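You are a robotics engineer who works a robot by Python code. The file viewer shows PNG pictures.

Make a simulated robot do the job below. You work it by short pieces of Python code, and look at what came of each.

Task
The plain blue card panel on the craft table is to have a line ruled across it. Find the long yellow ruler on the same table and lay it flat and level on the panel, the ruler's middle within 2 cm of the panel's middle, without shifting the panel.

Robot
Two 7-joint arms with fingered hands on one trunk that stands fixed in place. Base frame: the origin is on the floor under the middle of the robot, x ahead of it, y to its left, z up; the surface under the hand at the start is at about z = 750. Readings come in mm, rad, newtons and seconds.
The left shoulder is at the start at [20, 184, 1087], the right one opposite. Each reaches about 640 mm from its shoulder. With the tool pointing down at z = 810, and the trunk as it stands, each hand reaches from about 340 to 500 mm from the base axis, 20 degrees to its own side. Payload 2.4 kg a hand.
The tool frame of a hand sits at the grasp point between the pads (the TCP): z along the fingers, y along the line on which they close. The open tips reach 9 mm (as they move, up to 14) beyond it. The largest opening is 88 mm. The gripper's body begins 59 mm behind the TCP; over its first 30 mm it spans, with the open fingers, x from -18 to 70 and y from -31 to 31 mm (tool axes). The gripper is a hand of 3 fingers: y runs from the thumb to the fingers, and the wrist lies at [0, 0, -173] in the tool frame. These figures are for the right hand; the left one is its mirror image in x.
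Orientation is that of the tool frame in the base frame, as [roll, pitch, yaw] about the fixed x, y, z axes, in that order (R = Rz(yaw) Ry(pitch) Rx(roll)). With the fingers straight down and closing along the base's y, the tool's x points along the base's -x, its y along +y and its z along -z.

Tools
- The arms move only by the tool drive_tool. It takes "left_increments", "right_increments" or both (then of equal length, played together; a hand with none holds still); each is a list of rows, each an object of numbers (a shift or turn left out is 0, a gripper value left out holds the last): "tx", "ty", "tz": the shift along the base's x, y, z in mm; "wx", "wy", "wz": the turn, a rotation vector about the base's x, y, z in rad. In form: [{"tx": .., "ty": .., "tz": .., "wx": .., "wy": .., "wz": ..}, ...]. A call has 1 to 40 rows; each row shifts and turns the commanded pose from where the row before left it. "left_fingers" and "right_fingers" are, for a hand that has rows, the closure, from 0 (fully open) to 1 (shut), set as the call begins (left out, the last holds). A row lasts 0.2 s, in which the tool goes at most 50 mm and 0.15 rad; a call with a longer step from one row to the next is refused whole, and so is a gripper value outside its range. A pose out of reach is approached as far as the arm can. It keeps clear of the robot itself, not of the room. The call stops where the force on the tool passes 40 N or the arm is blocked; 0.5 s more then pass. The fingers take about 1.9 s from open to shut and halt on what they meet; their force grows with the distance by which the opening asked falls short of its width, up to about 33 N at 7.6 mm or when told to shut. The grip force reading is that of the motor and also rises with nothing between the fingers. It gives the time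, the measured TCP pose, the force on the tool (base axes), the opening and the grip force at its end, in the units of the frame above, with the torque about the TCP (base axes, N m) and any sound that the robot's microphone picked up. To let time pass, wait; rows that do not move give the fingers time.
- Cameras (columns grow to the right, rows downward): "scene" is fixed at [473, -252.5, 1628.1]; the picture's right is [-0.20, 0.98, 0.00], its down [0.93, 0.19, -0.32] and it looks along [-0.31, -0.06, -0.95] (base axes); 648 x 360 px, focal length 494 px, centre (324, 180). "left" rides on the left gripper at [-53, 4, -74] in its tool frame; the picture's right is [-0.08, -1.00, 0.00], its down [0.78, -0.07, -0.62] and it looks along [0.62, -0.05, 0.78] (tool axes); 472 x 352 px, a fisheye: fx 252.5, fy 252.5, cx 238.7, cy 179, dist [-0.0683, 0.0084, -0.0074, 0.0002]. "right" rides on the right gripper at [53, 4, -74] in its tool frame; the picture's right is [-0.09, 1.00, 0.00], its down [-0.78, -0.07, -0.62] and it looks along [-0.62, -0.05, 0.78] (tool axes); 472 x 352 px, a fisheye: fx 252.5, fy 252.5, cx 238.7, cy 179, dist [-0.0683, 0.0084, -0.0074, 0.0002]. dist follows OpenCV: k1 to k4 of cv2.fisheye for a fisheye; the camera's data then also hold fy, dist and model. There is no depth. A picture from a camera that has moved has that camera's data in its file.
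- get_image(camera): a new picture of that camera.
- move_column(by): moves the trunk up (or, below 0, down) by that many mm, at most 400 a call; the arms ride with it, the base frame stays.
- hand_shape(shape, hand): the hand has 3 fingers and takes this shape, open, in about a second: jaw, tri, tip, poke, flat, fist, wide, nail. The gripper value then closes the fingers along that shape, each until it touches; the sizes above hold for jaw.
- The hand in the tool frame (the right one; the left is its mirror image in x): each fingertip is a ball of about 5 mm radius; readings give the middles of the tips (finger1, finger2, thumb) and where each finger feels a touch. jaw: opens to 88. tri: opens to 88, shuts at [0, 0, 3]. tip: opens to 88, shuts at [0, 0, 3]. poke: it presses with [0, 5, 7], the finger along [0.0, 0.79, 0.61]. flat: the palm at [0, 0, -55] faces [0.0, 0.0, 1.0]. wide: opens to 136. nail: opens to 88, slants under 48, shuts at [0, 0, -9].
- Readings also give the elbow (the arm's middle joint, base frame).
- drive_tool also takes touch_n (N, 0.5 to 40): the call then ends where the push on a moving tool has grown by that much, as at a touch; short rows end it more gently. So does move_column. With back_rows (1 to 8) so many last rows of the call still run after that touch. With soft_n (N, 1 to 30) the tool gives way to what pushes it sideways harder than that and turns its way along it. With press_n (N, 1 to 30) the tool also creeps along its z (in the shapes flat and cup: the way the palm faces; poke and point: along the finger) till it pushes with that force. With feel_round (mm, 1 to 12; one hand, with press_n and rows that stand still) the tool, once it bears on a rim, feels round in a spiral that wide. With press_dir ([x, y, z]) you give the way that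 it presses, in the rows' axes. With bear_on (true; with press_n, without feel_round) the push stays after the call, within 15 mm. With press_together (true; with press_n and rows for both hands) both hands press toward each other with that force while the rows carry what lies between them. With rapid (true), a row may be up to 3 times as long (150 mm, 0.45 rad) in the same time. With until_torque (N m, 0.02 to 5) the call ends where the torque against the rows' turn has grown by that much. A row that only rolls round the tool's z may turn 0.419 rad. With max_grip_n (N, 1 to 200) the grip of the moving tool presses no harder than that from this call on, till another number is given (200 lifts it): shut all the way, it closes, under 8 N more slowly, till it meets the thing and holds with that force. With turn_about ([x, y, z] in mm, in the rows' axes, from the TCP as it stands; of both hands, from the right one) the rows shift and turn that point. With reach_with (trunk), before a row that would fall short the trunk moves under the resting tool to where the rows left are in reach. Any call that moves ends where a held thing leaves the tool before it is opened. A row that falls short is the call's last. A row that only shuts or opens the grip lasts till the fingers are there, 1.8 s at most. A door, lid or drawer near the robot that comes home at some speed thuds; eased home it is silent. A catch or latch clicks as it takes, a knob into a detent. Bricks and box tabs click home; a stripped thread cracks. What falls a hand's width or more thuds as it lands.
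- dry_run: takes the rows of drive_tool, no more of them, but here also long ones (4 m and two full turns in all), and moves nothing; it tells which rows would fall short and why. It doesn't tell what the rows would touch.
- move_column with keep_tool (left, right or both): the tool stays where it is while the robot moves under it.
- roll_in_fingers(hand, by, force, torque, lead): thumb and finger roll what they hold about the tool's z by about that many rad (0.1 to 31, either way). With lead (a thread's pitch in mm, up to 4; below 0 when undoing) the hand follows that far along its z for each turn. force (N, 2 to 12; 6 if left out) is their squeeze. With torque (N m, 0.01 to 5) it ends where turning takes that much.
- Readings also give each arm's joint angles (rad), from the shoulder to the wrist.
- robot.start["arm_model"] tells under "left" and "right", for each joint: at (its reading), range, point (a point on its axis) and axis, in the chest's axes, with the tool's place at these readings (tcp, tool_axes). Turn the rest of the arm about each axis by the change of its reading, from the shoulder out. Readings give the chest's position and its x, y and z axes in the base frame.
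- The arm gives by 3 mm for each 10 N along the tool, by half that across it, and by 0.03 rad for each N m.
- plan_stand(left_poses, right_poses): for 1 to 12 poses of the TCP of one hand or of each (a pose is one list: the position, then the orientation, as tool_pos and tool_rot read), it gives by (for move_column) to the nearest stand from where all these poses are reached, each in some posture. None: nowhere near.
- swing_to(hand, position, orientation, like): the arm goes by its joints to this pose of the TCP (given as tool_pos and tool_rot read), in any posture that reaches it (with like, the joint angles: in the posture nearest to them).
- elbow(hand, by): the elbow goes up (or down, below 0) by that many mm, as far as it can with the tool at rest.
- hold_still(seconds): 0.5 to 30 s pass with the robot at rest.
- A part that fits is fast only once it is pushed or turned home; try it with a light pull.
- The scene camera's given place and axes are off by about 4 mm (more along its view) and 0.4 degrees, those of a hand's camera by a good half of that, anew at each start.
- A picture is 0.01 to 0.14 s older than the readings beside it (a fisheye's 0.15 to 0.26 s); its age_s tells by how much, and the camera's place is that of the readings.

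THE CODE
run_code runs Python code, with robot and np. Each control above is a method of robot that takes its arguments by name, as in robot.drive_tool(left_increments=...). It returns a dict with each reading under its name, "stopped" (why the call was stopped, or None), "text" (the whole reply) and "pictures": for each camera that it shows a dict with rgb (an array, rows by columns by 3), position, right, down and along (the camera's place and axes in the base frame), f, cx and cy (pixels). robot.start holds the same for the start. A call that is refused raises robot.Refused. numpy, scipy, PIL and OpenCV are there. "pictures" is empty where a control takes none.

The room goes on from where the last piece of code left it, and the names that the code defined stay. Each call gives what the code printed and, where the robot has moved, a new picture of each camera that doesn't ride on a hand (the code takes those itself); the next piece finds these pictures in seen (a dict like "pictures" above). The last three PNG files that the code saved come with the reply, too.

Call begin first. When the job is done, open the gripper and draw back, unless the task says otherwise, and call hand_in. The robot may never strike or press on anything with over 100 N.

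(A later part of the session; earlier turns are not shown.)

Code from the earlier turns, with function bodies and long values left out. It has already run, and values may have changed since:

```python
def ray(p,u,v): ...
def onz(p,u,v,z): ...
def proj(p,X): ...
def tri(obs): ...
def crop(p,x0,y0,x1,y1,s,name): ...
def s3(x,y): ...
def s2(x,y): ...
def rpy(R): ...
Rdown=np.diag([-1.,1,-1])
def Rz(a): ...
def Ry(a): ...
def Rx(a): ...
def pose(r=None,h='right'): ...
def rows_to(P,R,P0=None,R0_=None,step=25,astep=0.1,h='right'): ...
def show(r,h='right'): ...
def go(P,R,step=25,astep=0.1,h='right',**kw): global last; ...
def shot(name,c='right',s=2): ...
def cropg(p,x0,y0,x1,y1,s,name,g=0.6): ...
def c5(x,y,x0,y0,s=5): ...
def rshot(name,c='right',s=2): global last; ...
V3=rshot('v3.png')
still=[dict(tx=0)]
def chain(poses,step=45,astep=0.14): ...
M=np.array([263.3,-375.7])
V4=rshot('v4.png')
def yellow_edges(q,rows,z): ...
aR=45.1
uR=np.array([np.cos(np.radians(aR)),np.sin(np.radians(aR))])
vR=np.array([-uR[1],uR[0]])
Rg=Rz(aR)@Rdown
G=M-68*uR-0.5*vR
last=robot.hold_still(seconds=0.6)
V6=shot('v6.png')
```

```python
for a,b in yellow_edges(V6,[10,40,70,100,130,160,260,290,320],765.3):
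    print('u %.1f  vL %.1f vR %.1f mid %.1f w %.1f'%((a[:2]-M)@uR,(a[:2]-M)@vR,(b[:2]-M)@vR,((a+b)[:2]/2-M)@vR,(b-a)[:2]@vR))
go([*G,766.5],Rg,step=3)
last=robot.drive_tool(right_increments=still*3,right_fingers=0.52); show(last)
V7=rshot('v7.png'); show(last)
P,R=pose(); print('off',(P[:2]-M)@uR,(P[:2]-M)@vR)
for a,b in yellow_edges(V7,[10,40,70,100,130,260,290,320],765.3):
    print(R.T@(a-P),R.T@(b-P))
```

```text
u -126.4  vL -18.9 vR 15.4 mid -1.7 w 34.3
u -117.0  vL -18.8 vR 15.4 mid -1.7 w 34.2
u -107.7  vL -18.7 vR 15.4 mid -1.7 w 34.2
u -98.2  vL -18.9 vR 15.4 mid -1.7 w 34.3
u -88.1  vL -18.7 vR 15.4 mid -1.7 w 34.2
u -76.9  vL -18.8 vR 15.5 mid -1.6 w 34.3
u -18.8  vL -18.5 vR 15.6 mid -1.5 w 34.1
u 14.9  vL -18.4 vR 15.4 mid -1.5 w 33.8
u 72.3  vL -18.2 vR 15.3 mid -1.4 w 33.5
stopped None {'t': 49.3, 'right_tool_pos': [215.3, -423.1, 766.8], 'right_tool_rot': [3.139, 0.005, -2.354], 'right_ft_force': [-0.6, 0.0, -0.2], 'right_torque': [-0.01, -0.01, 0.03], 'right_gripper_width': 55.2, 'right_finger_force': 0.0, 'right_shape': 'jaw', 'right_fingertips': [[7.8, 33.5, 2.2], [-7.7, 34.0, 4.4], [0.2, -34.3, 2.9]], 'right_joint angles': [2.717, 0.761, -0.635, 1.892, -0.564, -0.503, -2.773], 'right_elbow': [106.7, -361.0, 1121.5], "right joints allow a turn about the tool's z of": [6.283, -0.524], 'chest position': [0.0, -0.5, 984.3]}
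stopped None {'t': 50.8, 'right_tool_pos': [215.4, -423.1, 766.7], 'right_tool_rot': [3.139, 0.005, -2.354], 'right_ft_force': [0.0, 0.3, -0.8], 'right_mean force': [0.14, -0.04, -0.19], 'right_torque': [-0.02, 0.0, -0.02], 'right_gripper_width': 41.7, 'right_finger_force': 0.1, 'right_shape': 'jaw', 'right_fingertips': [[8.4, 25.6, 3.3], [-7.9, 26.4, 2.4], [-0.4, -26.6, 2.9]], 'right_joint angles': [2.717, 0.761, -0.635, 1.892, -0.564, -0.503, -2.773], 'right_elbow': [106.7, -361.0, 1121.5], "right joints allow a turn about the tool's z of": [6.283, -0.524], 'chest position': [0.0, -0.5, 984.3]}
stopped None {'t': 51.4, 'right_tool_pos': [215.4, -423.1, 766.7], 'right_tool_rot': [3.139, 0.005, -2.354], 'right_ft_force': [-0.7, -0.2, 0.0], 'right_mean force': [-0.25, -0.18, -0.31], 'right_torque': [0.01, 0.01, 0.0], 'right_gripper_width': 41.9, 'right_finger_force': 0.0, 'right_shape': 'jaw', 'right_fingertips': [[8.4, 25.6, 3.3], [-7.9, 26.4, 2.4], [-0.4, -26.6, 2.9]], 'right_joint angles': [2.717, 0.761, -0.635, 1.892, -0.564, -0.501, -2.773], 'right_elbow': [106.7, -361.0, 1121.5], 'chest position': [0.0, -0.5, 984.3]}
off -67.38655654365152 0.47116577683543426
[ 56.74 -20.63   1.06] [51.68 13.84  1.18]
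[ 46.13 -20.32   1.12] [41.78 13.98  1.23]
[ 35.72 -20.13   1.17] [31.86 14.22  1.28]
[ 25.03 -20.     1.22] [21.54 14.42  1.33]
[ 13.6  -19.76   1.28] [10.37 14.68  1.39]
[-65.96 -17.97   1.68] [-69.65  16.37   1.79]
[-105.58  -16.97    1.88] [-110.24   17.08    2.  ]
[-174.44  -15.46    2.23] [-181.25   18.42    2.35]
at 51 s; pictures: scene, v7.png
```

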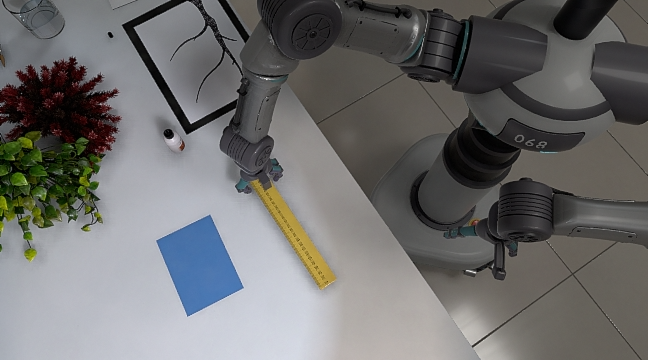

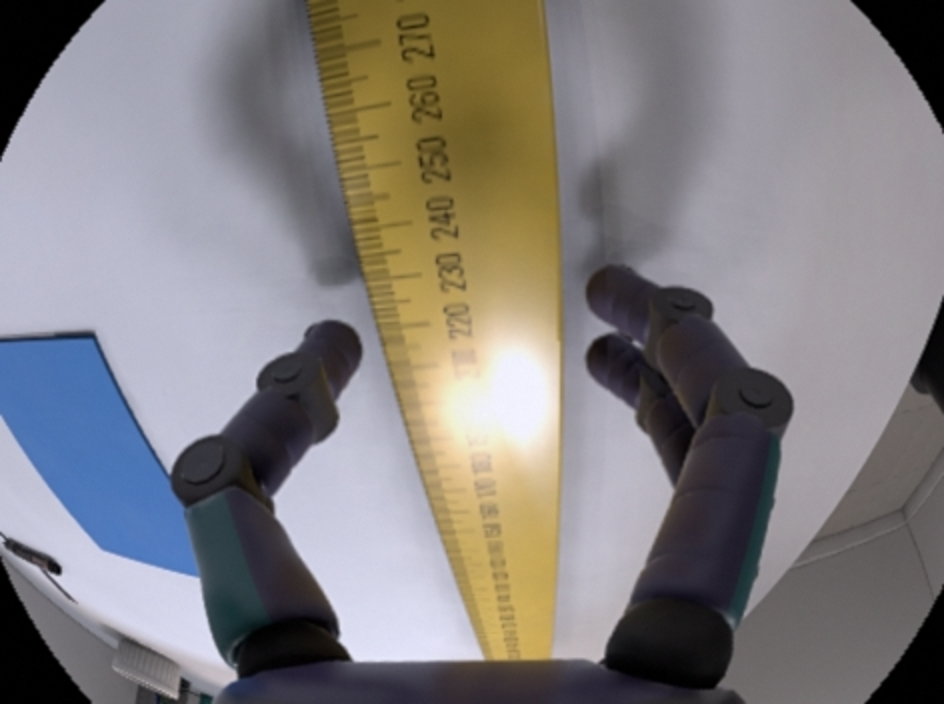

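```python
last=robot.drive_tool(right_increments=[dict(wz=0.010,tx=0.15,ty=-0.15)]*2)
last=robot.drive_tool(right_increments=still*8,right_fingers=1.0,max_grip_n=7); show(last)
V8=rshot('v8.png'); show(last)
P,R=pose()
for a,b in yellow_edges(V8,[10,40,70,100,260,290,320],765.3):
    print(R.T@(a-P),R.T@(b-P))
```

```text
stopped None {'t': 54.4, 'right_tool_pos': [215.7, -422.9, 767.3], 'right_tool_rot': [3.14, 0.006, -2.33], 'right_ft_force': [-0.5, 0.2, 2.1], 'right_mean force': [-0.05, -0.13, 0.45], 'right_torque': [0.01, 0.03, -0.01], 'right_gripper_width': 25.0, 'right_finger_force': 7.0, 'right_shape': 'jaw', 'right_fingertips': [[8.0, 17.4, 2.9], [-8.0, 17.0, 2.9], [0.0, -17.7, 1.9]], 'right_touch': [[7.9, 14.5, 4.5], [-8.2, 13.8, 4.3], [-1.6, -19.2, 9.2]], 'right_joint angles': [2.721, 0.763, -0.632, 1.892, -0.572, -0.506, -2.787], 'right_elbow': [106.1, -359.3, 1122.7], "right joints allow a turn about the tool's z of": [6.283, -0.524], 'chest position': [0.0, -0.4, 984.3]}
stopped None {'t': 55.0, 'right_tool_pos': [215.7, -422.9, 767.3], 'right_tool_rot': [3.14, 0.006, -2.33], 'right_ft_force': [-1.0, 0.1, 2.1], 'right_mean force': [-0.22, -0.02, 1.5], 'right_torque': [0.02, -0.01, 0.01], 'right_gripper_width': 25.0, 'right_finger_force': 6.3, 'right_shape': 'jaw', 'right_fingertips': [[8.0, 17.4, 2.9], [-8.0, 17.0, 2.9], [0.2, -18.5, 3.0]], 'right_touch': [[7.5, 14.3, 3.5], [-7.5, 13.8, 4.1], [-1.0, -19.3, 8.8]], 'right_joint angles': [2.721, 0.763, -0.632, 1.892, -0.572, -0.506, -2.787], 'right_elbow': [106.1, -359.3, 1122.7], 'chest position': [0.0, -0.4, 984.3]}
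[ 56.41 -19.49   1.63] [51.76 11.16  1.71]
[ 45.93 -19.68   1.69] [41.83 11.29  1.77]
[ 35.57 -19.91   1.75] [31.89 11.46  1.83]
[ 24.89 -20.03   1.82] [21.55 11.65  1.89]
[-66.35 -21.65   2.36] [-69.66  12.93   2.44]
[-106.09  -22.27    2.6 ] [-110.2    13.38    2.68]
[-174.94  -23.12    3.01] [-181.03   14.19    3.11]
at 55 s; pictures: scene, v8.png
```

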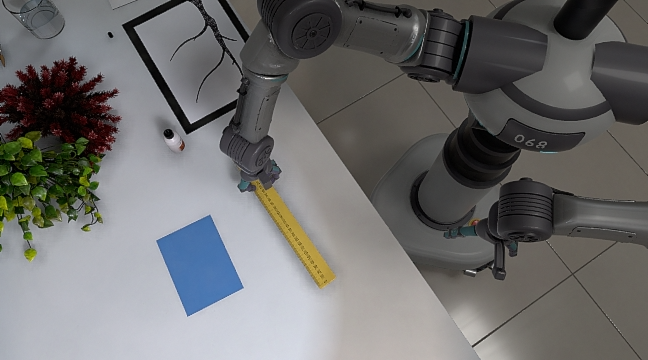

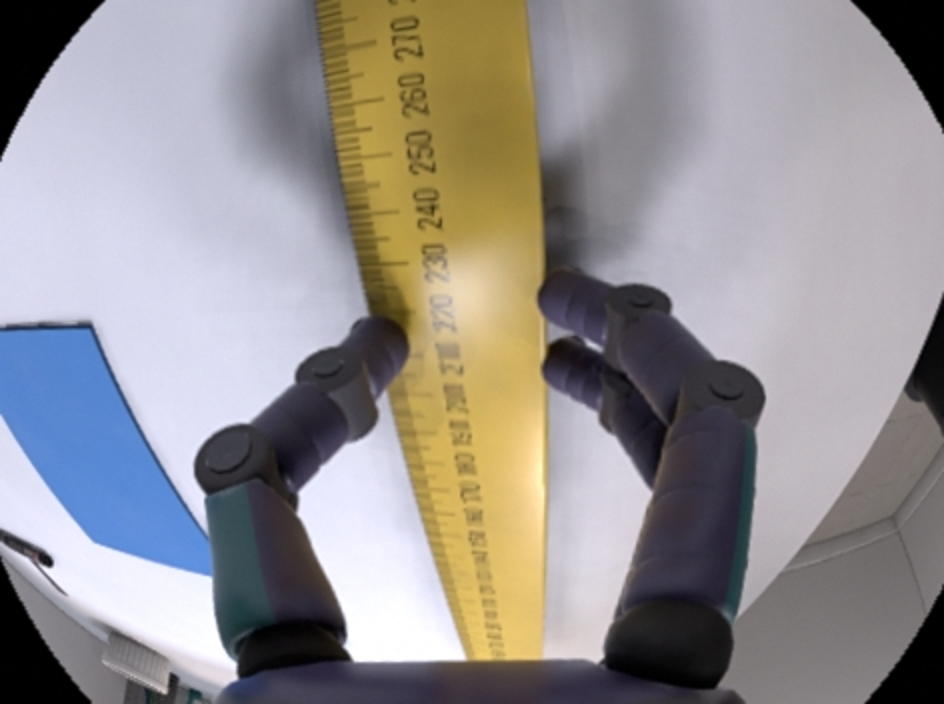

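```python
for f in [0.68,0.62,0.55,0.42]:
    last=robot.drive_tool(right_increments=still*3,right_fingers=f)
    print(f,last['right_gripper_width'],last['right_fingertips'],last.get('right_touch'),last['text'][-200:] if 'sound' in last['text'] else '')
V9=rshot('v9.png'); show(last)
P,R=pose()
for a,b in yellow_edges(V9,[10,40,70,100,260,290,320],765.3):
    print(R.T@(a-P),R.T@(b-P))
cropg(V9,140,40,300,160,7,'a.png',1)
```

```text
0.68 27.3 [[7.8, 17.3, 3.1], [-8.1, 18.1, 2.7], [0.1, -18.7, 1.9]] None 
0.62 33.6 [[8.0, 21.7, 3.7], [-8.3, 21.4, 2.2], [0.3, -22.2, 1.5]] None 
0.55 39.3 [[7.9, 25.0, 3.1], [-8.1, 25.0, 2.6], [0.1, -26.3, 2.3]] None 
0.42 49.7 [[8.1, 31.2, 3.1], [-8.4, 30.8, 3.3], [0.2, -31.3, 2.4]] None 
stopped None {'t': 59.6, 'right_tool_pos': [215.7, -422.9, 766.8], 'right_tool_rot': [3.138, 0.006, -2.33], 'right_ft_force': [-0.2, 0.7, 0.1], 'right_mean force': [0.25, -0.14, -0.06], 'right_torque': [-0.01, 0.01, 0.01], 'right_gripper_width': 49.7, 'right_finger_force': 0.0, 'right_shape': 'jaw', 'right_fingertips': [[8.1, 31.2, 3.1], [-8.4, 30.8, 3.3], [0.2, -31.3, 2.4]], 'right_joint angles': [2.719, 0.764, -0.632, 1.89, -0.572, -0.506, -2.787], 'right_elbow': [106.1, -359.3, 1122.7], 'chest position': [0.0, -0.5, 984.3]}
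[ 57.79 -24.25   1.07] [52.28  2.68  1.2 ]
[ 47.37 -25.31   1.12] [42.51  1.62  1.25]
[ 37.03 -26.39   1.18] [32.75  0.61  1.31]
[ 26.35 -27.48   1.24] [22.6  -0.4   1.36]
[-65.35 -36.84   1.76] [-68.38   9.57   1.94]
[-105.23  -40.86    1.98] [-105.42  -13.8     2.08]
[-174.1   -47.62    2.37] [-173.46  -21.      2.47]
at 60 s; pictures: scene, v9.png, a.png
```

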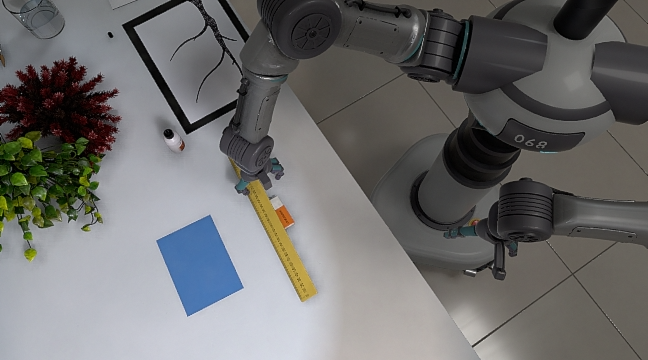

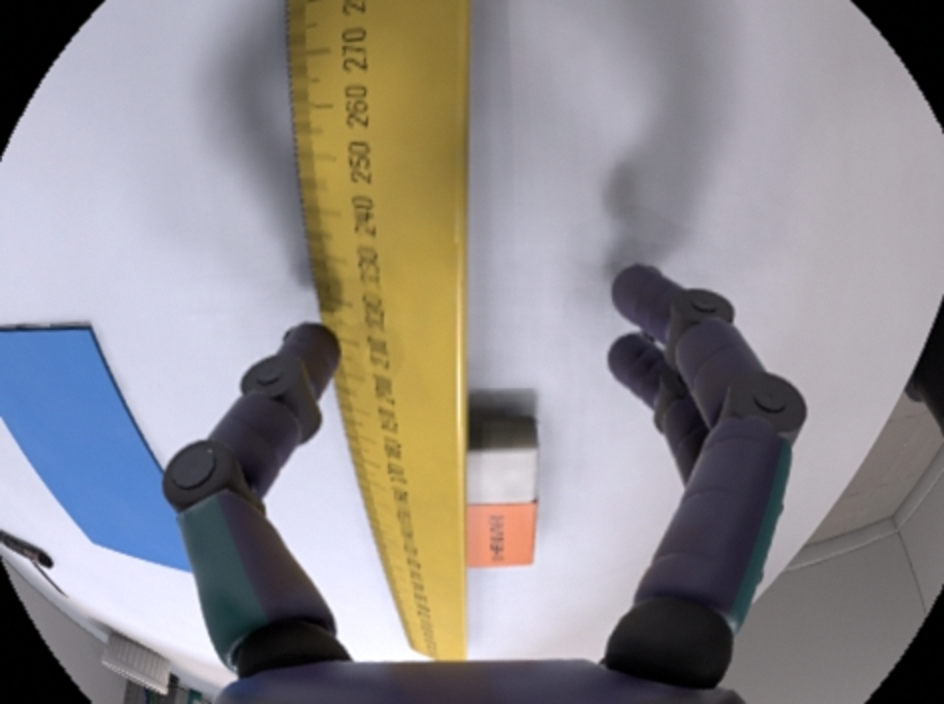

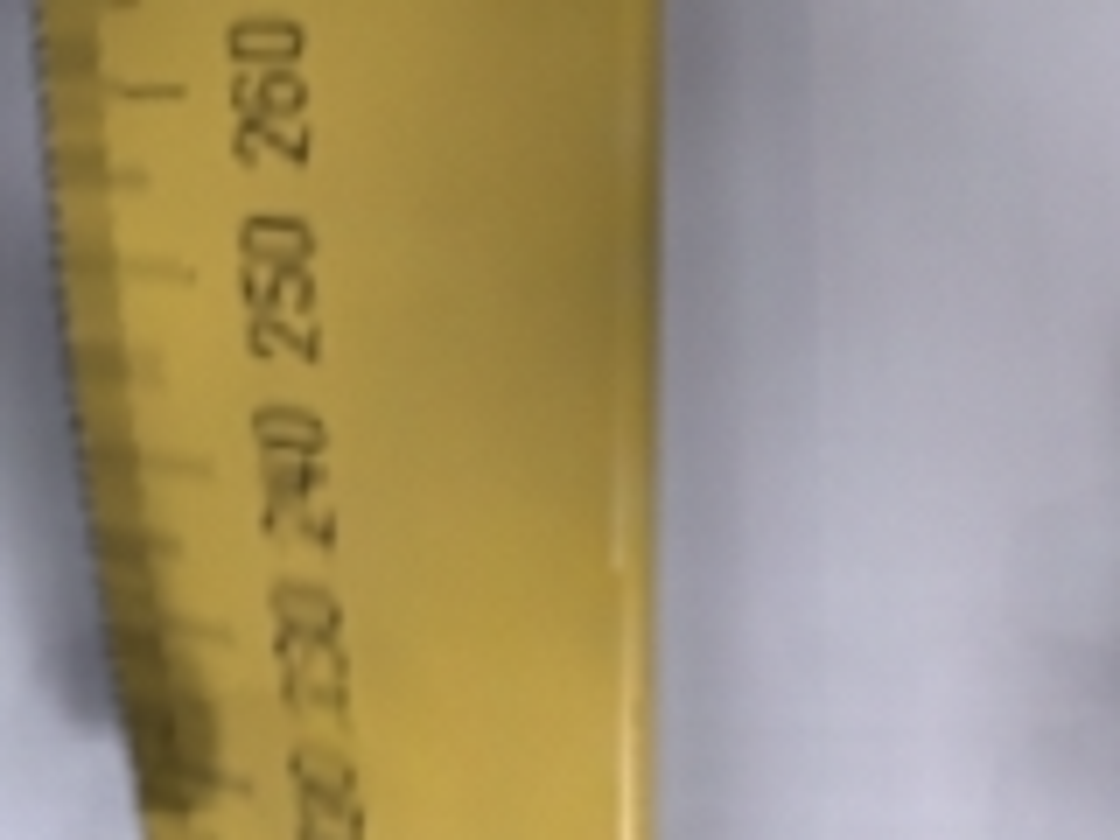

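```python
go([*G,800],Rg,step=6)
W1=rshot('w1.png')
go([*(G+uR*40),860],Rg,step=20,right_fingers=0.0)
W2=rshot('w2.png')
go([*(G-uR*60),860],Rg,step=20)
W3=rshot('w3.png')
```

```text
stopped None {'t': 61.2, 'right_tool_pos': [215.3, -423.1, 798.9], 'right_tool_rot': [-3.138, 0.0, -2.359], 'right_ft_force': [0.0, -0.5, -0.4], 'right_torque': [0.01, -0.03, 0.0], 'right_gripper_width': 49.7, 'right_finger_force': 0.1, 'right_shape': 'jaw', 'right_fingertips': [[8.1, 31.2, 3.1], [-8.4, 30.8, 3.3], [0.2, -31.3, 2.4]], 'right_joint angles': [2.838, 0.696, -0.675, 1.913, -0.545, -0.593, -2.786], 'right_elbow': [92.4, -350.8, 1142.7], "right joints allow a turn about the tool's z of": [6.283, -0.349], 'chest position': [-0.1, -0.4, 984.3]}
stopped None {'t': 62.9, 'right_tool_pos': [244.8, -396.9, 862.0], 'right_tool_rot': [-3.136, 0.001, -2.347], 'right_ft_force': [0.4, 0.8, -0.4], 'right_torque': [0.01, 0.02, 0.02], 'right_gripper_width': 87.1, 'right_finger_force': 0.1, 'right_shape': 'jaw', 'right_fingertips': [[7.5, 48.6, 2.8], [-8.6, 48.6, 2.7], [-0.2, -50.4, 3.9]], 'right_joint angles': [2.918, 0.553, -0.552, 1.887, -0.463, -0.803, -2.731], 'right_elbow': [86.4, -322.3, 1168.4], "right joints allow a turn about the tool's z of": [6.283, -0.349], 'chest position': [0.0, -0.4, 984.3]}
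stopped None {'t': 64.6, 'right_tool_pos': [203.7, -438.8, 859.5], 'right_tool_rot': [-3.141, -0.005, -2.359], 'right_ft_force': [0.6, -0.1, 0.0], 'right_torque': [-0.02, -0.01, 0.01], 'right_gripper_width': 87.4, 'right_finger_force': 0.1, 'right_shape': 'jaw', 'right_fingertips': [[7.5, 48.6, 2.8], [-8.6, 48.6, 2.7], [-0.2, -50.4, 3.9]], 'right_joint angles': [2.962, 0.545, -0.794, 1.866, -0.342, -0.778, -3.014], 'right_elbow': [75.7, -324.3, 1172.3], 'right hand out of reach, approached as far as the arm can': 'row 4 (row 4: joint 1, 7 at its end (1 is at the shoulder); short by 21.0 mm and 0.0 rad)', "right joints allow a turn about the tool's z of": [6.283, 0.0], 'chest position': [0.2, -0.3, 984.3]}
at 65 s; pictures: scene, w1.png, w2.png, w3.png
```

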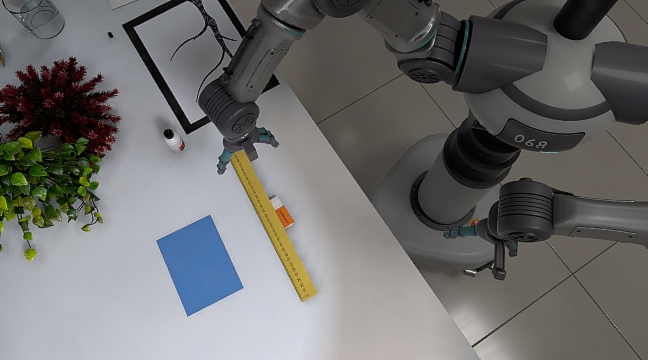

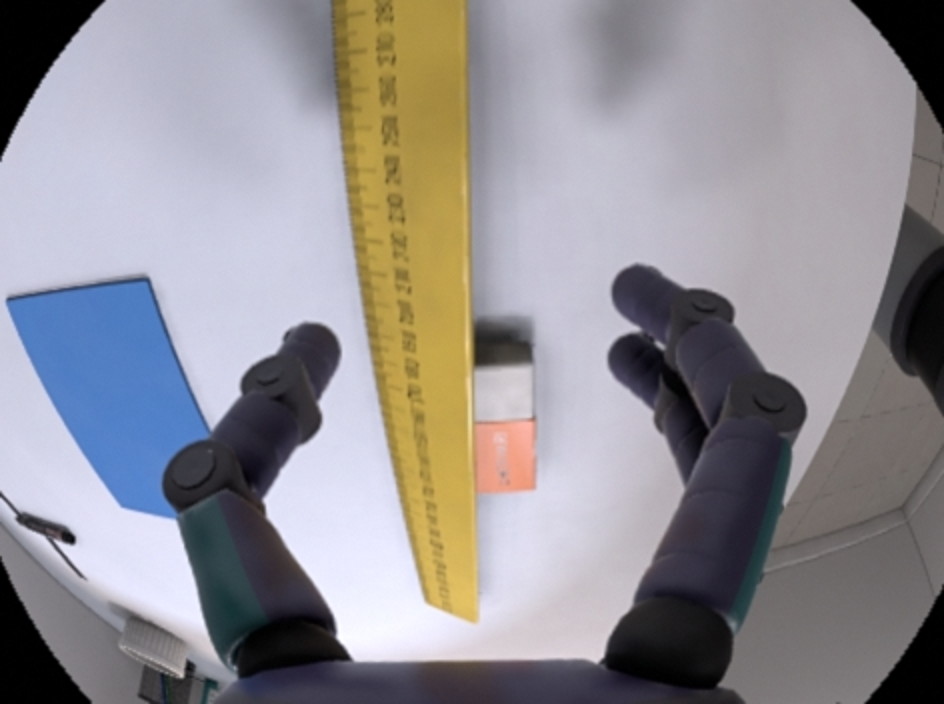

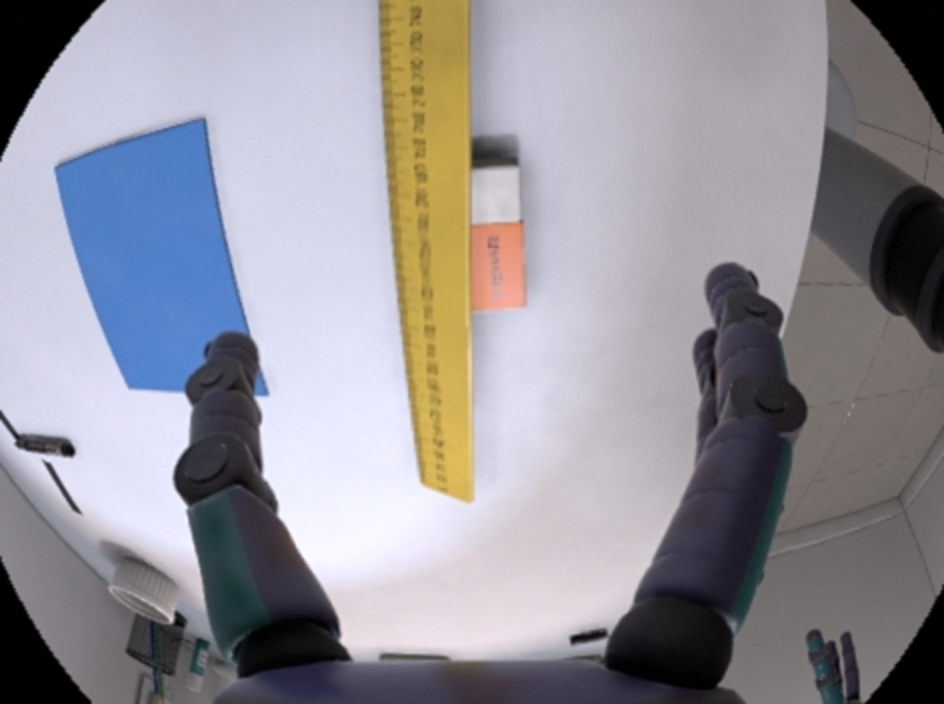

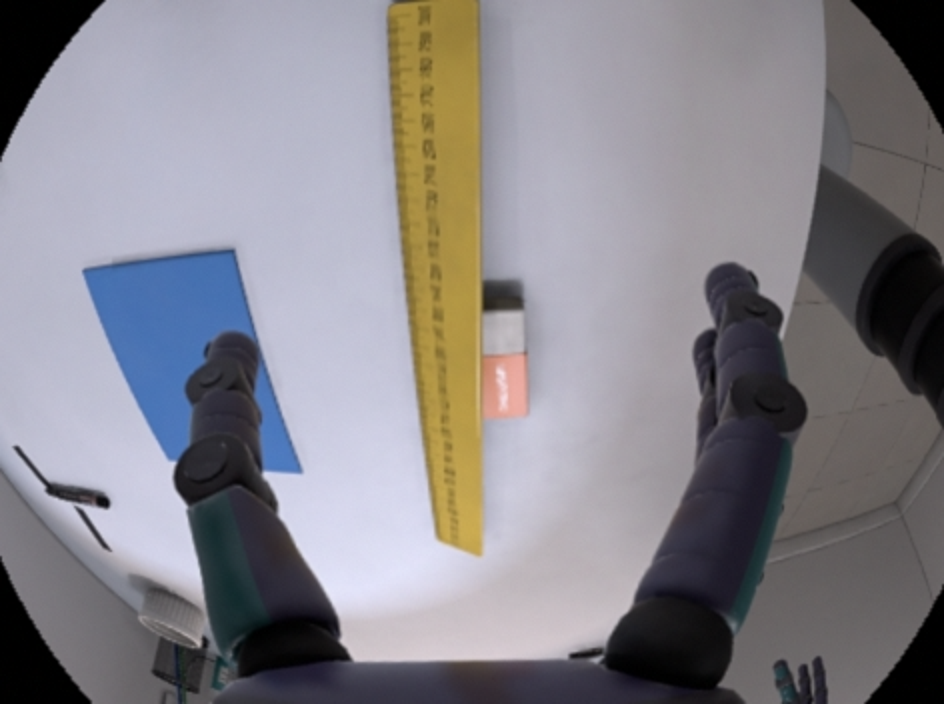

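```python
def uv(X): return np.array([(X[:2]-M)@uR,(X[:2]-M)@vR,X[2]])
print('low far',uv(tri([(W1,*s2(425,602)),(W2,*s2(420,484)),(W3,*s2(437,541))])[0]))
print('high far',uv(tri([(W1,*s2(478,624)),(W2,*s2(473,503)),(W3,*s2(483,557))])[0]))
for nm,pts in dict(er_far=[(536,490),(526,307),(529,415)],er_near=[(533,363),(519,166),(524,310)]).items():
    print(nm,uv(tri([(q,*s2(*a)) for q,a in zip((W1,W2,W3),pts)])[0]))
for q in (W1,W2,W3):
  rr=[10,40,70,100,130] if q is not W2 else [10,40,60,170,200,230]
  for (a,_),(_,b) in zip(yellow_edges(q,rr,752),yellow_edges(q,rr,764)):
    print(uv(a),uv(b))
  print()
S1=seen['scene']
crop(S1,220,140,340,310,6,'a.png')
```

```text
low far [147.03 -50.66 758.95]
high far [147.   -20.13 773.34]
er_far [ 26.55  11.1  767.46]
er_near [-30.54  10.74 765.94]
[-128.61  -30.31  752.  ] [-122.64    1.52  764.  ]
[-112.12  -31.61  752.  ] [-108.36    0.31  764.  ]
[-95.73 -32.83 752.  ] [-94.11  -0.78 764.  ]
[-78.81 -34.16 752.  ] [-79.31  -1.94 764.  ]
[-60.64 -35.62 752.  ] [-63.37  -3.28 764.  ]

[-88.9  -33.66 752.  ] [-84.36  -2.88 764.  ]
[-65.14 -35.63 752.  ] [-62.54  -4.66 764.  ]
[-49.38 -36.75 752.  ] [-48.08  -5.79 764.  ]
[ 49.9  -44.33 752.  ] [ 43.47 -13.37 764.  ]
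[ 86.74 -47.01 752.  ] [ 77.59 -15.95 764.  ]
[133.   -50.67 752.  ] [120.51 -19.08 764.  ]

[-147.64  -27.83  752.  ] [-142.89    3.27  764.  ]
[-123.79  -29.74  752.  ] [-120.94    1.58  764.  ]
[-100.09  -31.67  752.  ] [-99.09  -0.2  764.  ]
[-75.59 -33.6  752.  ] [-76.48  -2.1  764.  ]
[-49.28 -35.66 752.  ] [-52.14  -3.99 764.  ]
at 65 s; pictures: a.png
```

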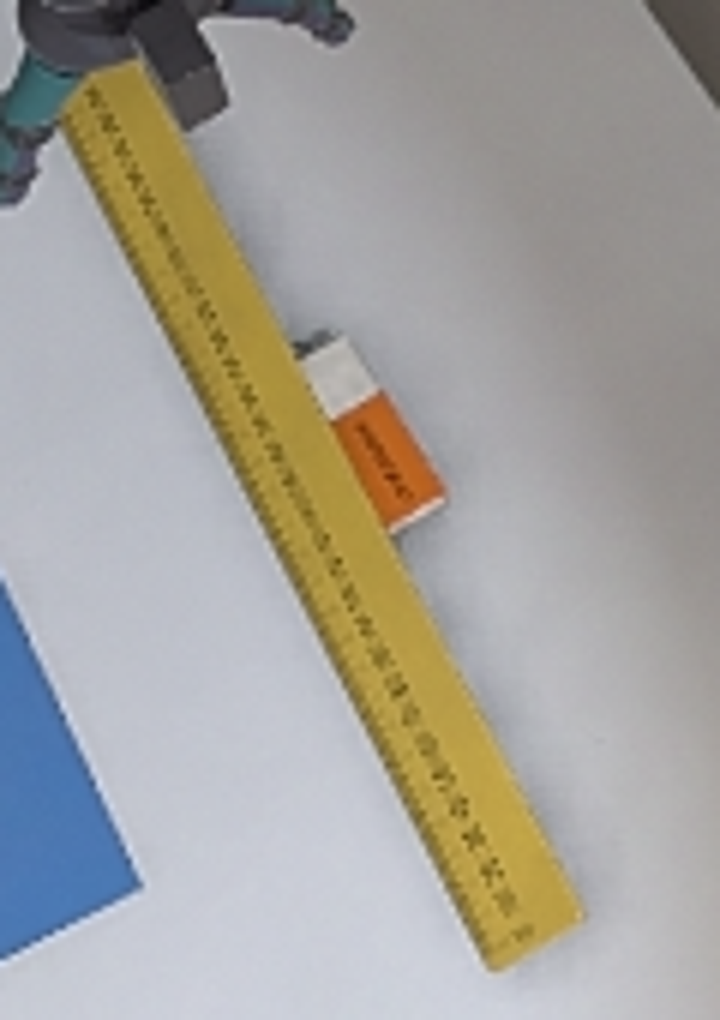

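```python
def W(u,v,z): return [*(M+u*uR+v*vR),z]
Rn=Rz(41.5)@Rdown
go(W(-60,-19,800),Rn,step=20,right_fingers=0.4)
last=robot.hold_still(seconds=0.5)
go(W(-60,-19,766.5),Rn,step=6)
X1=rshot('x1.png')
d=-vR
last=robot.drive_tool(right_increments=[dict(tx=float(d[0]*1.5),ty=float(d[1]*1.5))]*17,touch_n=4); show(last)
X2=rshot('x2.png')
```

```text
stopped None {'t': 66.5, 'right_tool_pos': [233.9, -430.8, 798.6], 'right_tool_rot': [3.131, 0.001, -2.418], 'right_ft_force': [0.4, -1.1, -0.7], 'right_torque': [-0.03, 0.01, 0.0], 'right_gripper_width': 56.5, 'right_finger_force': 4.2, 'right_shape': 'jaw', 'right_fingertips': [[7.7, 32.2, 3.8], [-8.0, 32.1, 3.8], [0.3, -37.1, 3.0]], 'right_joint angles': [2.695, 0.658, -0.63, 1.791, -0.328, -0.63, -2.889], 'right_elbow': [117.0, -340.4, 1138.6], "right joints allow a turn about the tool's z of": [6.283, -0.524], 'chest position': [-0.1, -0.4, 984.3]}
stopped None {'t': 68.4, 'right_tool_pos': [235.8, -431.3, 767.0], 'right_tool_rot': [3.14, -0.003, -2.413], 'right_ft_force': [0.5, 0.2, 0.7], 'right_torque': [-0.01, 0.02, 0.02], 'right_gripper_width': 53.0, 'right_finger_force': 0.1, 'right_shape': 'jaw', 'right_fingertips': [[7.4, 31.5, 4.0], [-7.9, 31.2, 3.6], [0.4, -33.1, 1.7]], 'right_joint angles': [2.608, 0.733, -0.576, 1.784, -0.419, -0.541, -2.813], 'right_elbow': [124.7, -357.6, 1120.6], "right joints allow a turn about the tool's z of": [6.283, -0.698], 'chest position': [0.1, -0.5, 983.8]}
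stopped None {'t': 72.8, 'right_tool_pos': [253.6, -449.4, 767.7], 'right_tool_rot': [-3.138, 0.003, -2.415], 'right_ft_force': [-0.5, 0.4, 0.3], 'right_torque': [-0.01, -0.01, 0.01], 'right_gripper_width': 52.9, 'right_finger_force': 0.1, 'right_shape': 'jaw', 'right_fingertips': [[7.4, 31.5, 4.0], [-7.9, 31.2, 3.6], [0.4, -33.1, 1.7]], 'right_joint angles': [2.576, 0.817, -0.49, 1.62, -0.49, -0.656, -2.786], 'right_elbow': [123.3, -365.9, 1103.5], "right joints allow a turn about the tool's z of": [6.283, -0.524], 'chest position': [0.2, 0.3, 983.7]}
at 73 s; pictures: scene, x1.png, x2.png
```

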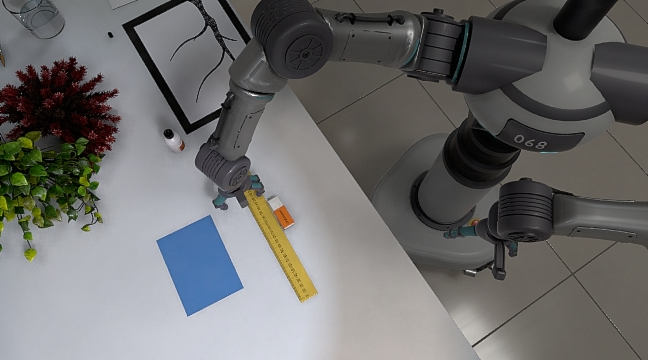

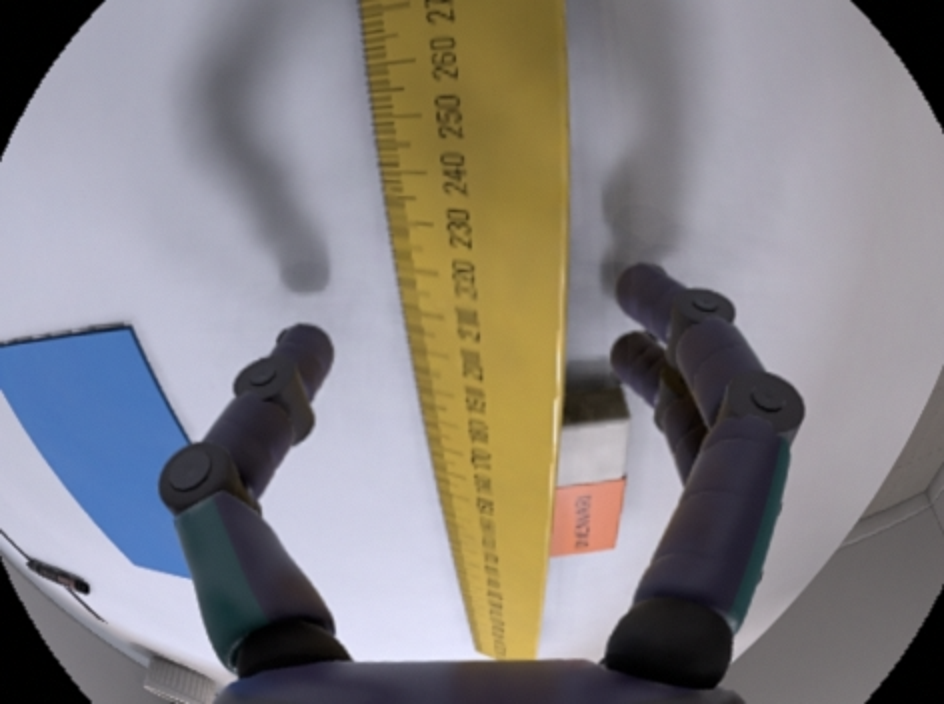

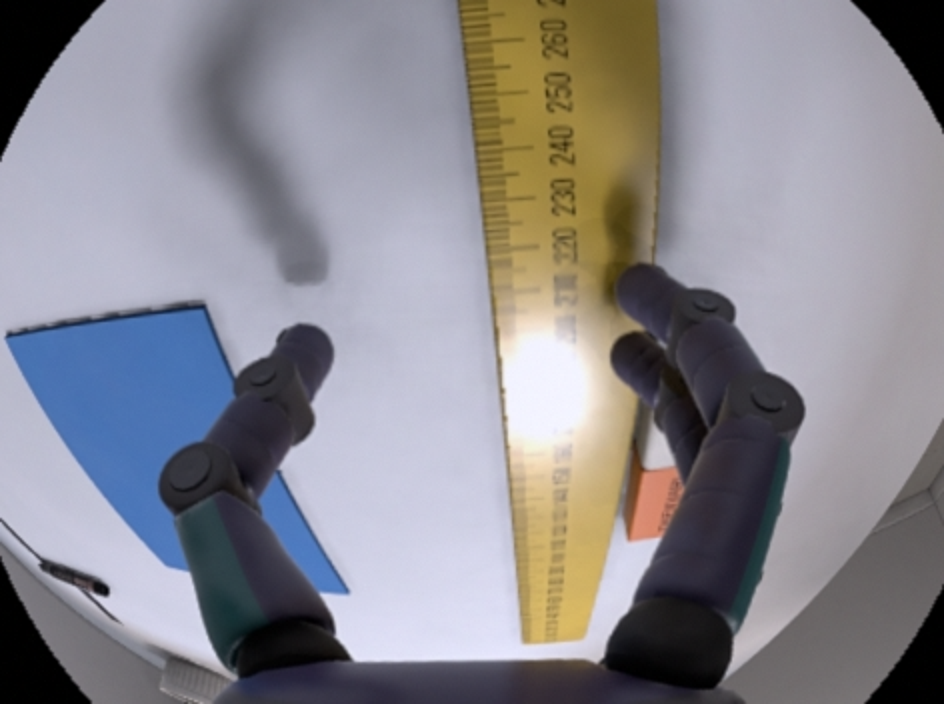

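```python
P,R=pose()
go([P[0],P[1],790],R,step=8)
go(W(-60,-28,850),Rz(43)@Rdown,step=20)
last=robot.hand_shape(shape='nail',hand='right')
X3=rshot('x3.png')
for a,b in yellow_edges(X3,[10,40,70,100,130,260,270],752.5): print(uv(a),uv(b))
last=robot.drive_tool(right_increments=still*3,right_fingers=0.5); show(last)
X4=rshot('x4.png')
```

```text
stopped None {'t': 74.4, 'right_tool_pos': [253.5, -449.8, 789.9], 'right_tool_rot': [-3.138, 0.003, -2.415], 'right_ft_force': [0.6, -0.2, 0.1], 'right_torque': [0.01, 0.01, -0.02], 'right_gripper_width': 52.9, 'right_finger_force': 0.0, 'right_shape': 'jaw', 'right_fingertips': [[7.4, 31.5, 4.0], [-7.9, 31.2, 3.6], [0.4, -33.1, 1.7]], 'right_joint angles': [2.655, 0.785, -0.524, 1.63, -0.482, -0.714, -2.793], 'right_elbow': [114.3, -364.7, 1112.4], "right joints allow a turn about the tool's z of": [6.283, -0.524], 'chest position': [0.2, 0.3, 983.7]}
stopped None {'t': 75.6, 'right_tool_pos': [240.4, -438.0, 852.5], 'right_tool_rot': [-3.139, -0.001, -2.39], 'right_ft_force': [0.0, 0.7, -0.1], 'right_torque': [0.0, 0.03, 0.01], 'right_gripper_width': 52.9, 'right_finger_force': 0.1, 'right_shape': 'jaw', 'right_fingertips': [[7.4, 31.5, 4.0], [-7.9, 31.2, 3.6], [0.4, -33.1, 1.7]], 'right_joint angles': [2.889, 0.651, -0.614, 1.738, -0.469, -0.843, -2.81], 'right_elbow': [86.4, -340.4, 1154.1], "right joints allow a turn about the tool's z of": [6.283, -0.349], 'chest position': [0.1, 0.4, 983.7]}
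[-119.46  -40.41  752.5 ] [-115.07   -6.85  752.5 ]
[-97.03 -41.41 752.5 ] [-92.88  -7.94 752.5 ]
[-74.75 -42.45 752.5 ] [-70.75  -9.01 752.5 ]
[-51.72 -43.59 752.5 ] [-47.79 -10.09 752.5 ]
[-26.94 -44.62 752.5 ] [-23.   -10.75 752.5 ]
[146.95 -52.07 752.5 ] [151.7  -19.56 752.5 ]
stopped None {'t': 78.9, 'right_tool_pos': [240.7, -438.1, 852.2], 'right_tool_rot': [-3.139, -0.001, -2.39], 'right_ft_force': [-0.1, 0.5, -0.2], 'right_mean force': [0.1, 0.01, 0.03], 'right_torque': [0.02, 0.01, -0.02], 'right_gripper_width': 44.1, 'right_finger_force': 0.1, 'right_shape': 'nail', 'right_fingertips': [[7.5, 27.0, -8.5], [-8.2, 27.7, -7.5], [0.0, -27.3, -9.2]], 'right_joint angles': [2.887, 0.653, -0.614, 1.737, -0.469, -0.845, -2.81], 'right_elbow': [83.4, -343.6, 1154.0], "right joints allow a turn about the tool's z of": [6.283, -0.349], 'chest position': [0.1, 0.3, 983.7]}
at 80 s; pictures: scene, x3.png, x4.png
```

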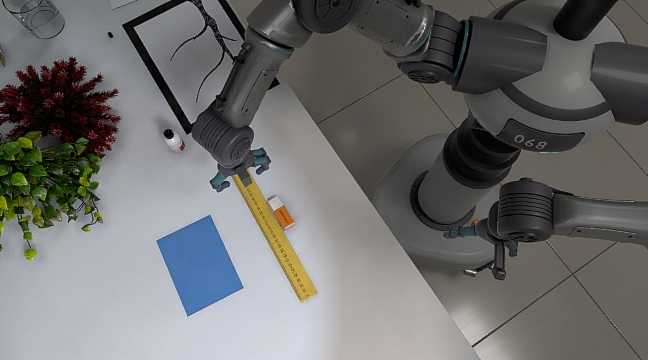

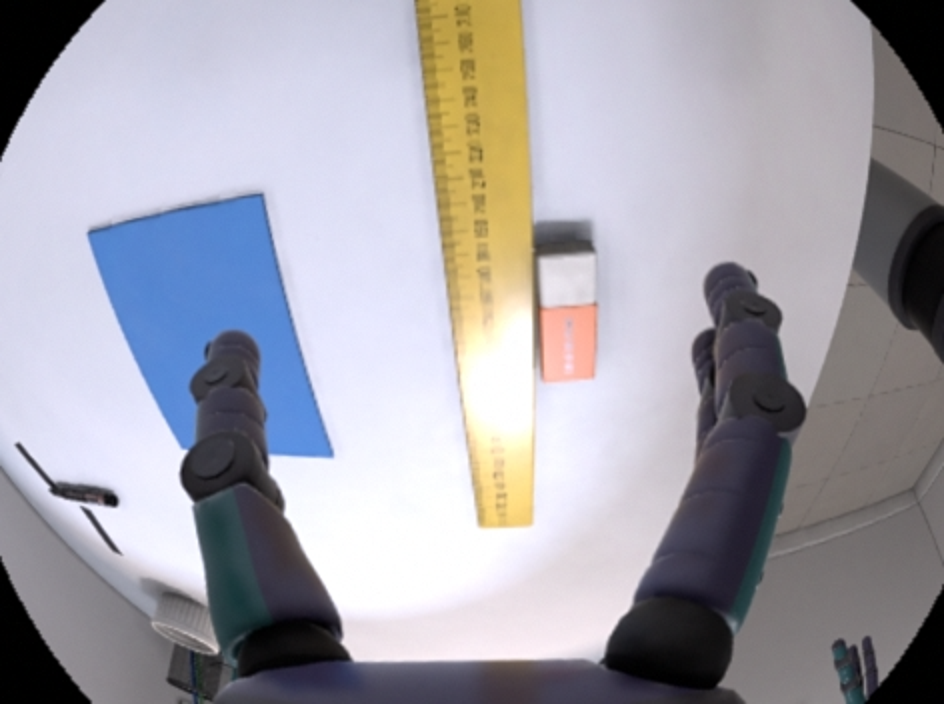

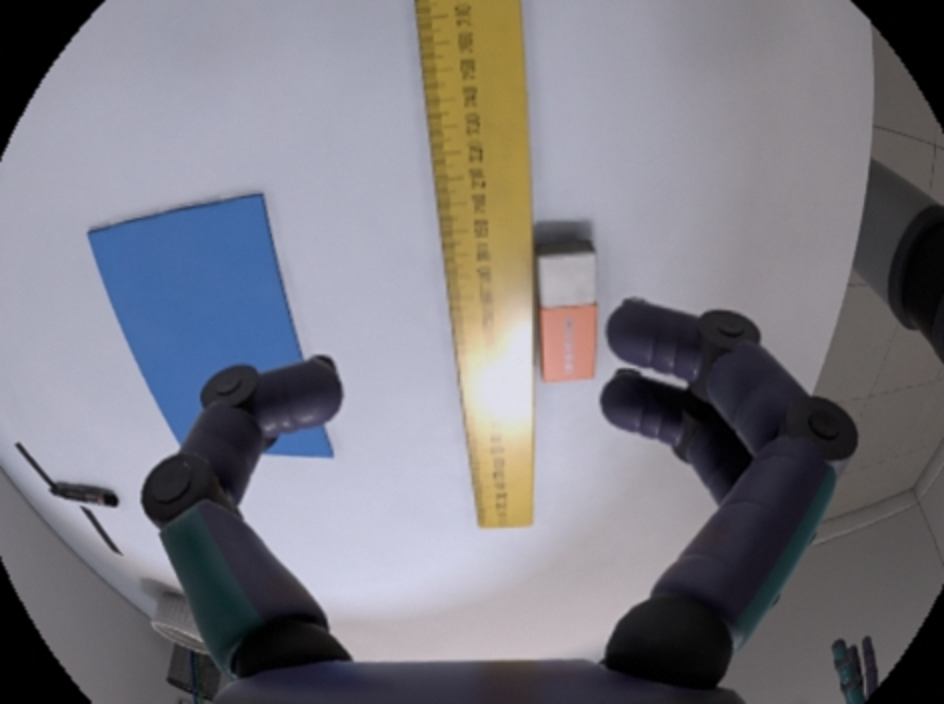

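```python
Rg2=Rz(42.6)@Rdown
G2=W(-61,-25,0)[:2]
go([*G2,790],Rg2,step=15)
go([*G2,760],Rg2,step=6)
X5=rshot('x5.png'); show(last)
P,R=pose()
for a,b in yellow_edges(X5,[10,40,70,100,130,280,300,320],752.5):
    print(R.T@(a-P),R.T@(b-P))
```

```text
stopped None {'t': 80.9, 'right_tool_pos': [238.8, -435.6, 788.3], 'right_tool_rot': [-3.141, -0.002, -2.398], 'right_ft_force': [0.6, 0.2, -0.3], 'right_torque': [0.03, 0.0, -0.02], 'right_gripper_width': 44.1, 'right_finger_force': 0.1, 'right_shape': 'nail', 'right_fingertips': [[7.5, 27.0, -8.5], [-8.2, 27.7, -7.5], [0.0, -27.3, -9.2]], 'right_joint angles': [2.714, 0.752, -0.574, 1.761, -0.518, -0.644, -2.761], 'right_elbow': [108.0, -359.2, 1125.0], "right joints allow a turn about the tool's z of": [6.283, -0.524], 'chest position': [0.2, 0.3, 983.7]}
stopped None {'t': 82.4, 'right_tool_pos': [238.1, -437.3, 759.5], 'right_tool_rot': [-3.141, -0.004, -2.398], 'right_ft_force': [-0.6, -0.4, -0.3], 'right_torque': [-0.01, -0.03, -0.03], 'right_gripper_width': 44.1, 'right_finger_force': 0.1, 'right_shape': 'nail', 'right_fingertips': [[7.5, 27.0, -8.5], [-8.2, 27.7, -7.5], [0.0, -27.3, -9.2]], 'right_joint angles': [2.613, 0.805, -0.536, 1.738, -0.543, -0.572, -2.747], 'right_elbow': [116.4, -368.4, 1107.1], "right joints allow a turn about the tool's z of": [6.283, -0.524], 'chest position': [0.1, 0.4, 983.7]}
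stopped None {'t': 83.0, 'right_tool_pos': [238.0, -437.3, 759.5], 'right_tool_rot': [-3.141, -0.004, -2.398], 'right_ft_force': [-0.3, -0.4, -0.1], 'right_mean force': [0.3, 0.03, -0.26], 'right_torque': [-0.01, 0.02, -0.04], 'right_gripper_width': 44.1, 'right_finger_force': 0.0, 'right_shape': 'nail', 'right_fingertips': [[7.5, 27.0, -8.5], [-8.2, 27.7, -7.5], [0.0, -27.3, -9.2]], 'right_joint angles': [2.613, 0.805, -0.538, 1.74, -0.543, -0.572, -2.747], 'right_elbow': [116.4, -368.4, 1107.1], 'chest position': [0.1, 0.3, 983.7]}
[ 58.48 -19.31   7.25] [54.17 15.56  7.21]
[ 47.3  -19.35   7.2 ] [43.46 15.55  7.16]
[ 36.25 -19.38   7.16] [32.77 15.51  7.12]
[ 24.88 -19.36   7.11] [21.67 15.52  7.08]
[ 12.74 -19.47   7.06] [ 9.69 15.58  7.03]
[-97.23 -19.33   6.62] [-108.57   46.1     6.54]
[-132.37  -19.35    6.48] [-137.02   15.23    6.44]
[-184.8   -19.17    6.27] [-190.64   15.05    6.23]
at 83 s; pictures: scene, x5.png
```

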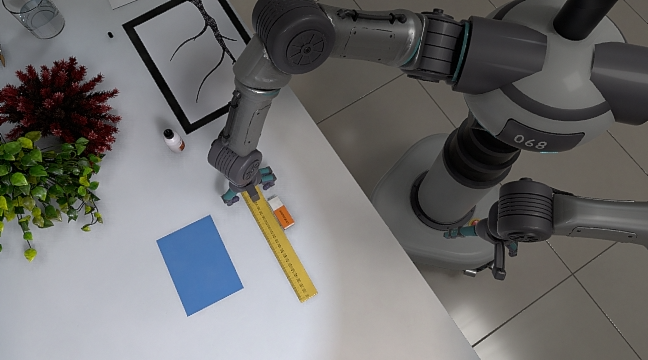

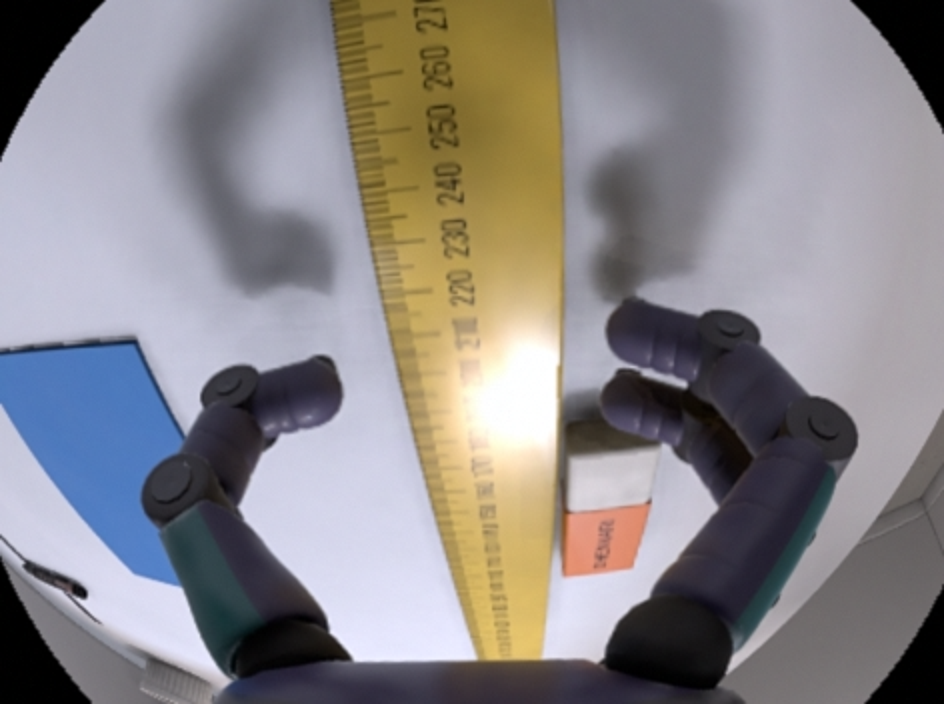

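```python
last=robot.drive_tool(right_increments=[dict(tz=-1.0)]*18,touch_n=2); show(last)
last=robot.drive_tool(right_increments=still*4,press_n=3); show(last)
X6=shot('x6.png')
```

```text
stopped stopped in row 15 (right hand): the force on the tool changed by as much as was asked; the commanded pose now lies on the row's line, as far along as the tool got {'t': 86.5, 'right_tool_pos': [237.4, -436.8, 747.1], 'right_tool_rot': [-3.141, -0.002, -2.398], 'right_ft_force': [-0.7, 0.4, 0.9], 'right_torque': [0.02, -0.03, 0.0], 'right_gripper_width': 43.6, 'right_finger_force': 0.0, 'right_shape': 'nail', 'right_fingertips': [[7.5, 27.0, -8.5], [-7.5, 27.0, -9.4], [0.0, -27.3, -9.2]], 'right_touch': [None, [-8.0, 24.8, -2.2], None], 'right_joint angles': [2.562, 0.827, -0.513, 1.726, -0.553, -0.541, -2.74], 'right_elbow': [121.1, -369.4, 1096.4], "right joints allow a turn about the tool's z of": [6.283, -0.698], 'chest position': [0.1, 0.4, 983.7]}
stopped None {'t': 87.6, 'right_tool_pos': [237.4, -436.8, 747.0], 'right_tool_rot': [3.142, -0.003, -2.397], 'right_ft_force': [-1.0, 0.0, 3.6], 'right_mean force': [-0.43, 0.46, 2.33], 'right_torque': [0.1, 0.05, 0.05], 'right_gripper_width': 43.4, 'right_finger_force': 0.1, 'right_shape': 'nail', 'right_fingertips': [[7.5, 27.0, -8.5], [-7.5, 27.0, -9.4], [0.0, -27.3, -9.2]], 'right_touch': [[7.1, 24.7, -3.3], [-8.3, 24.8, -3.1], None], 'right_joint angles': [2.56, 0.829, -0.511, 1.724, -0.553, -0.543, -2.742], 'right_elbow': [121.1, -369.4, 1096.4], "right joints allow a turn about the tool's z of": [6.283, -0.698], 'chest position': [-0.0, 0.5, 983.7]}
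at 88 s; pictures: scene, x6.png
```

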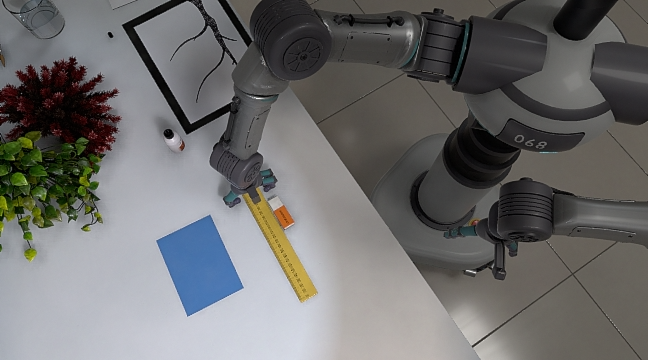

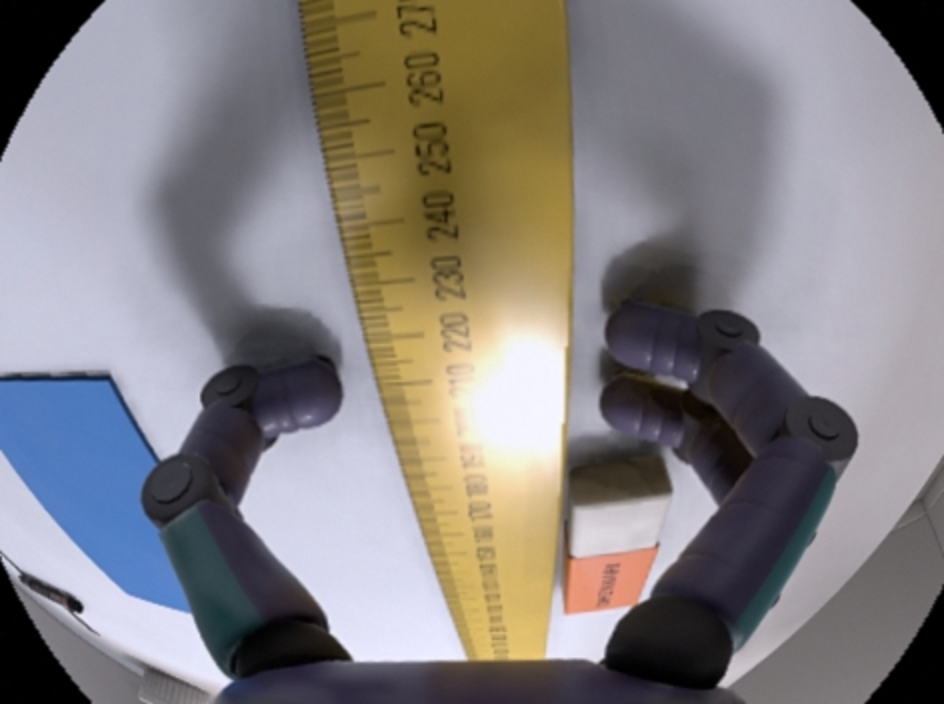

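```python
last=robot.drive_tool(right_increments=[dict(wx=float(uR[0]*0.006),wy=float(uR[1]*0.006))]*2+still*5,press_n=3.5); show(last)
```

```text
stopped None {'t': 89.2, 'right_tool_pos': [237.7, -436.9, 747.1], 'right_tool_rot': [3.13, 0.001, -2.397], 'right_ft_force': [-0.8, 0.1, 3.3], 'right_mean force': [-0.35, -0.42, 3.69], 'right_torque': [0.03, 0.09, 0.0], 'right_gripper_width': 44.0, 'right_finger_force': 0.0, 'right_shape': 'nail', 'right_fingertips': [[7.9, 26.7, -8.6], [-8.4, 27.4, -7.2], [0.0, -27.3, -9.2]], 'right_touch': [[8.3, 26.1, -3.3], [-7.4, 26.8, -2.0], None], 'right_joint angles': [2.562, 0.84, -0.506, 1.712, -0.55, -0.562, -2.751], 'right_elbow': [119.0, -369.5, 1098.3], "right joints allow a turn about the tool's z of": [6.283, -0.698], 'chest position': [-0.0, 0.5, 983.7]}
at 89 s; pictures: scene
```

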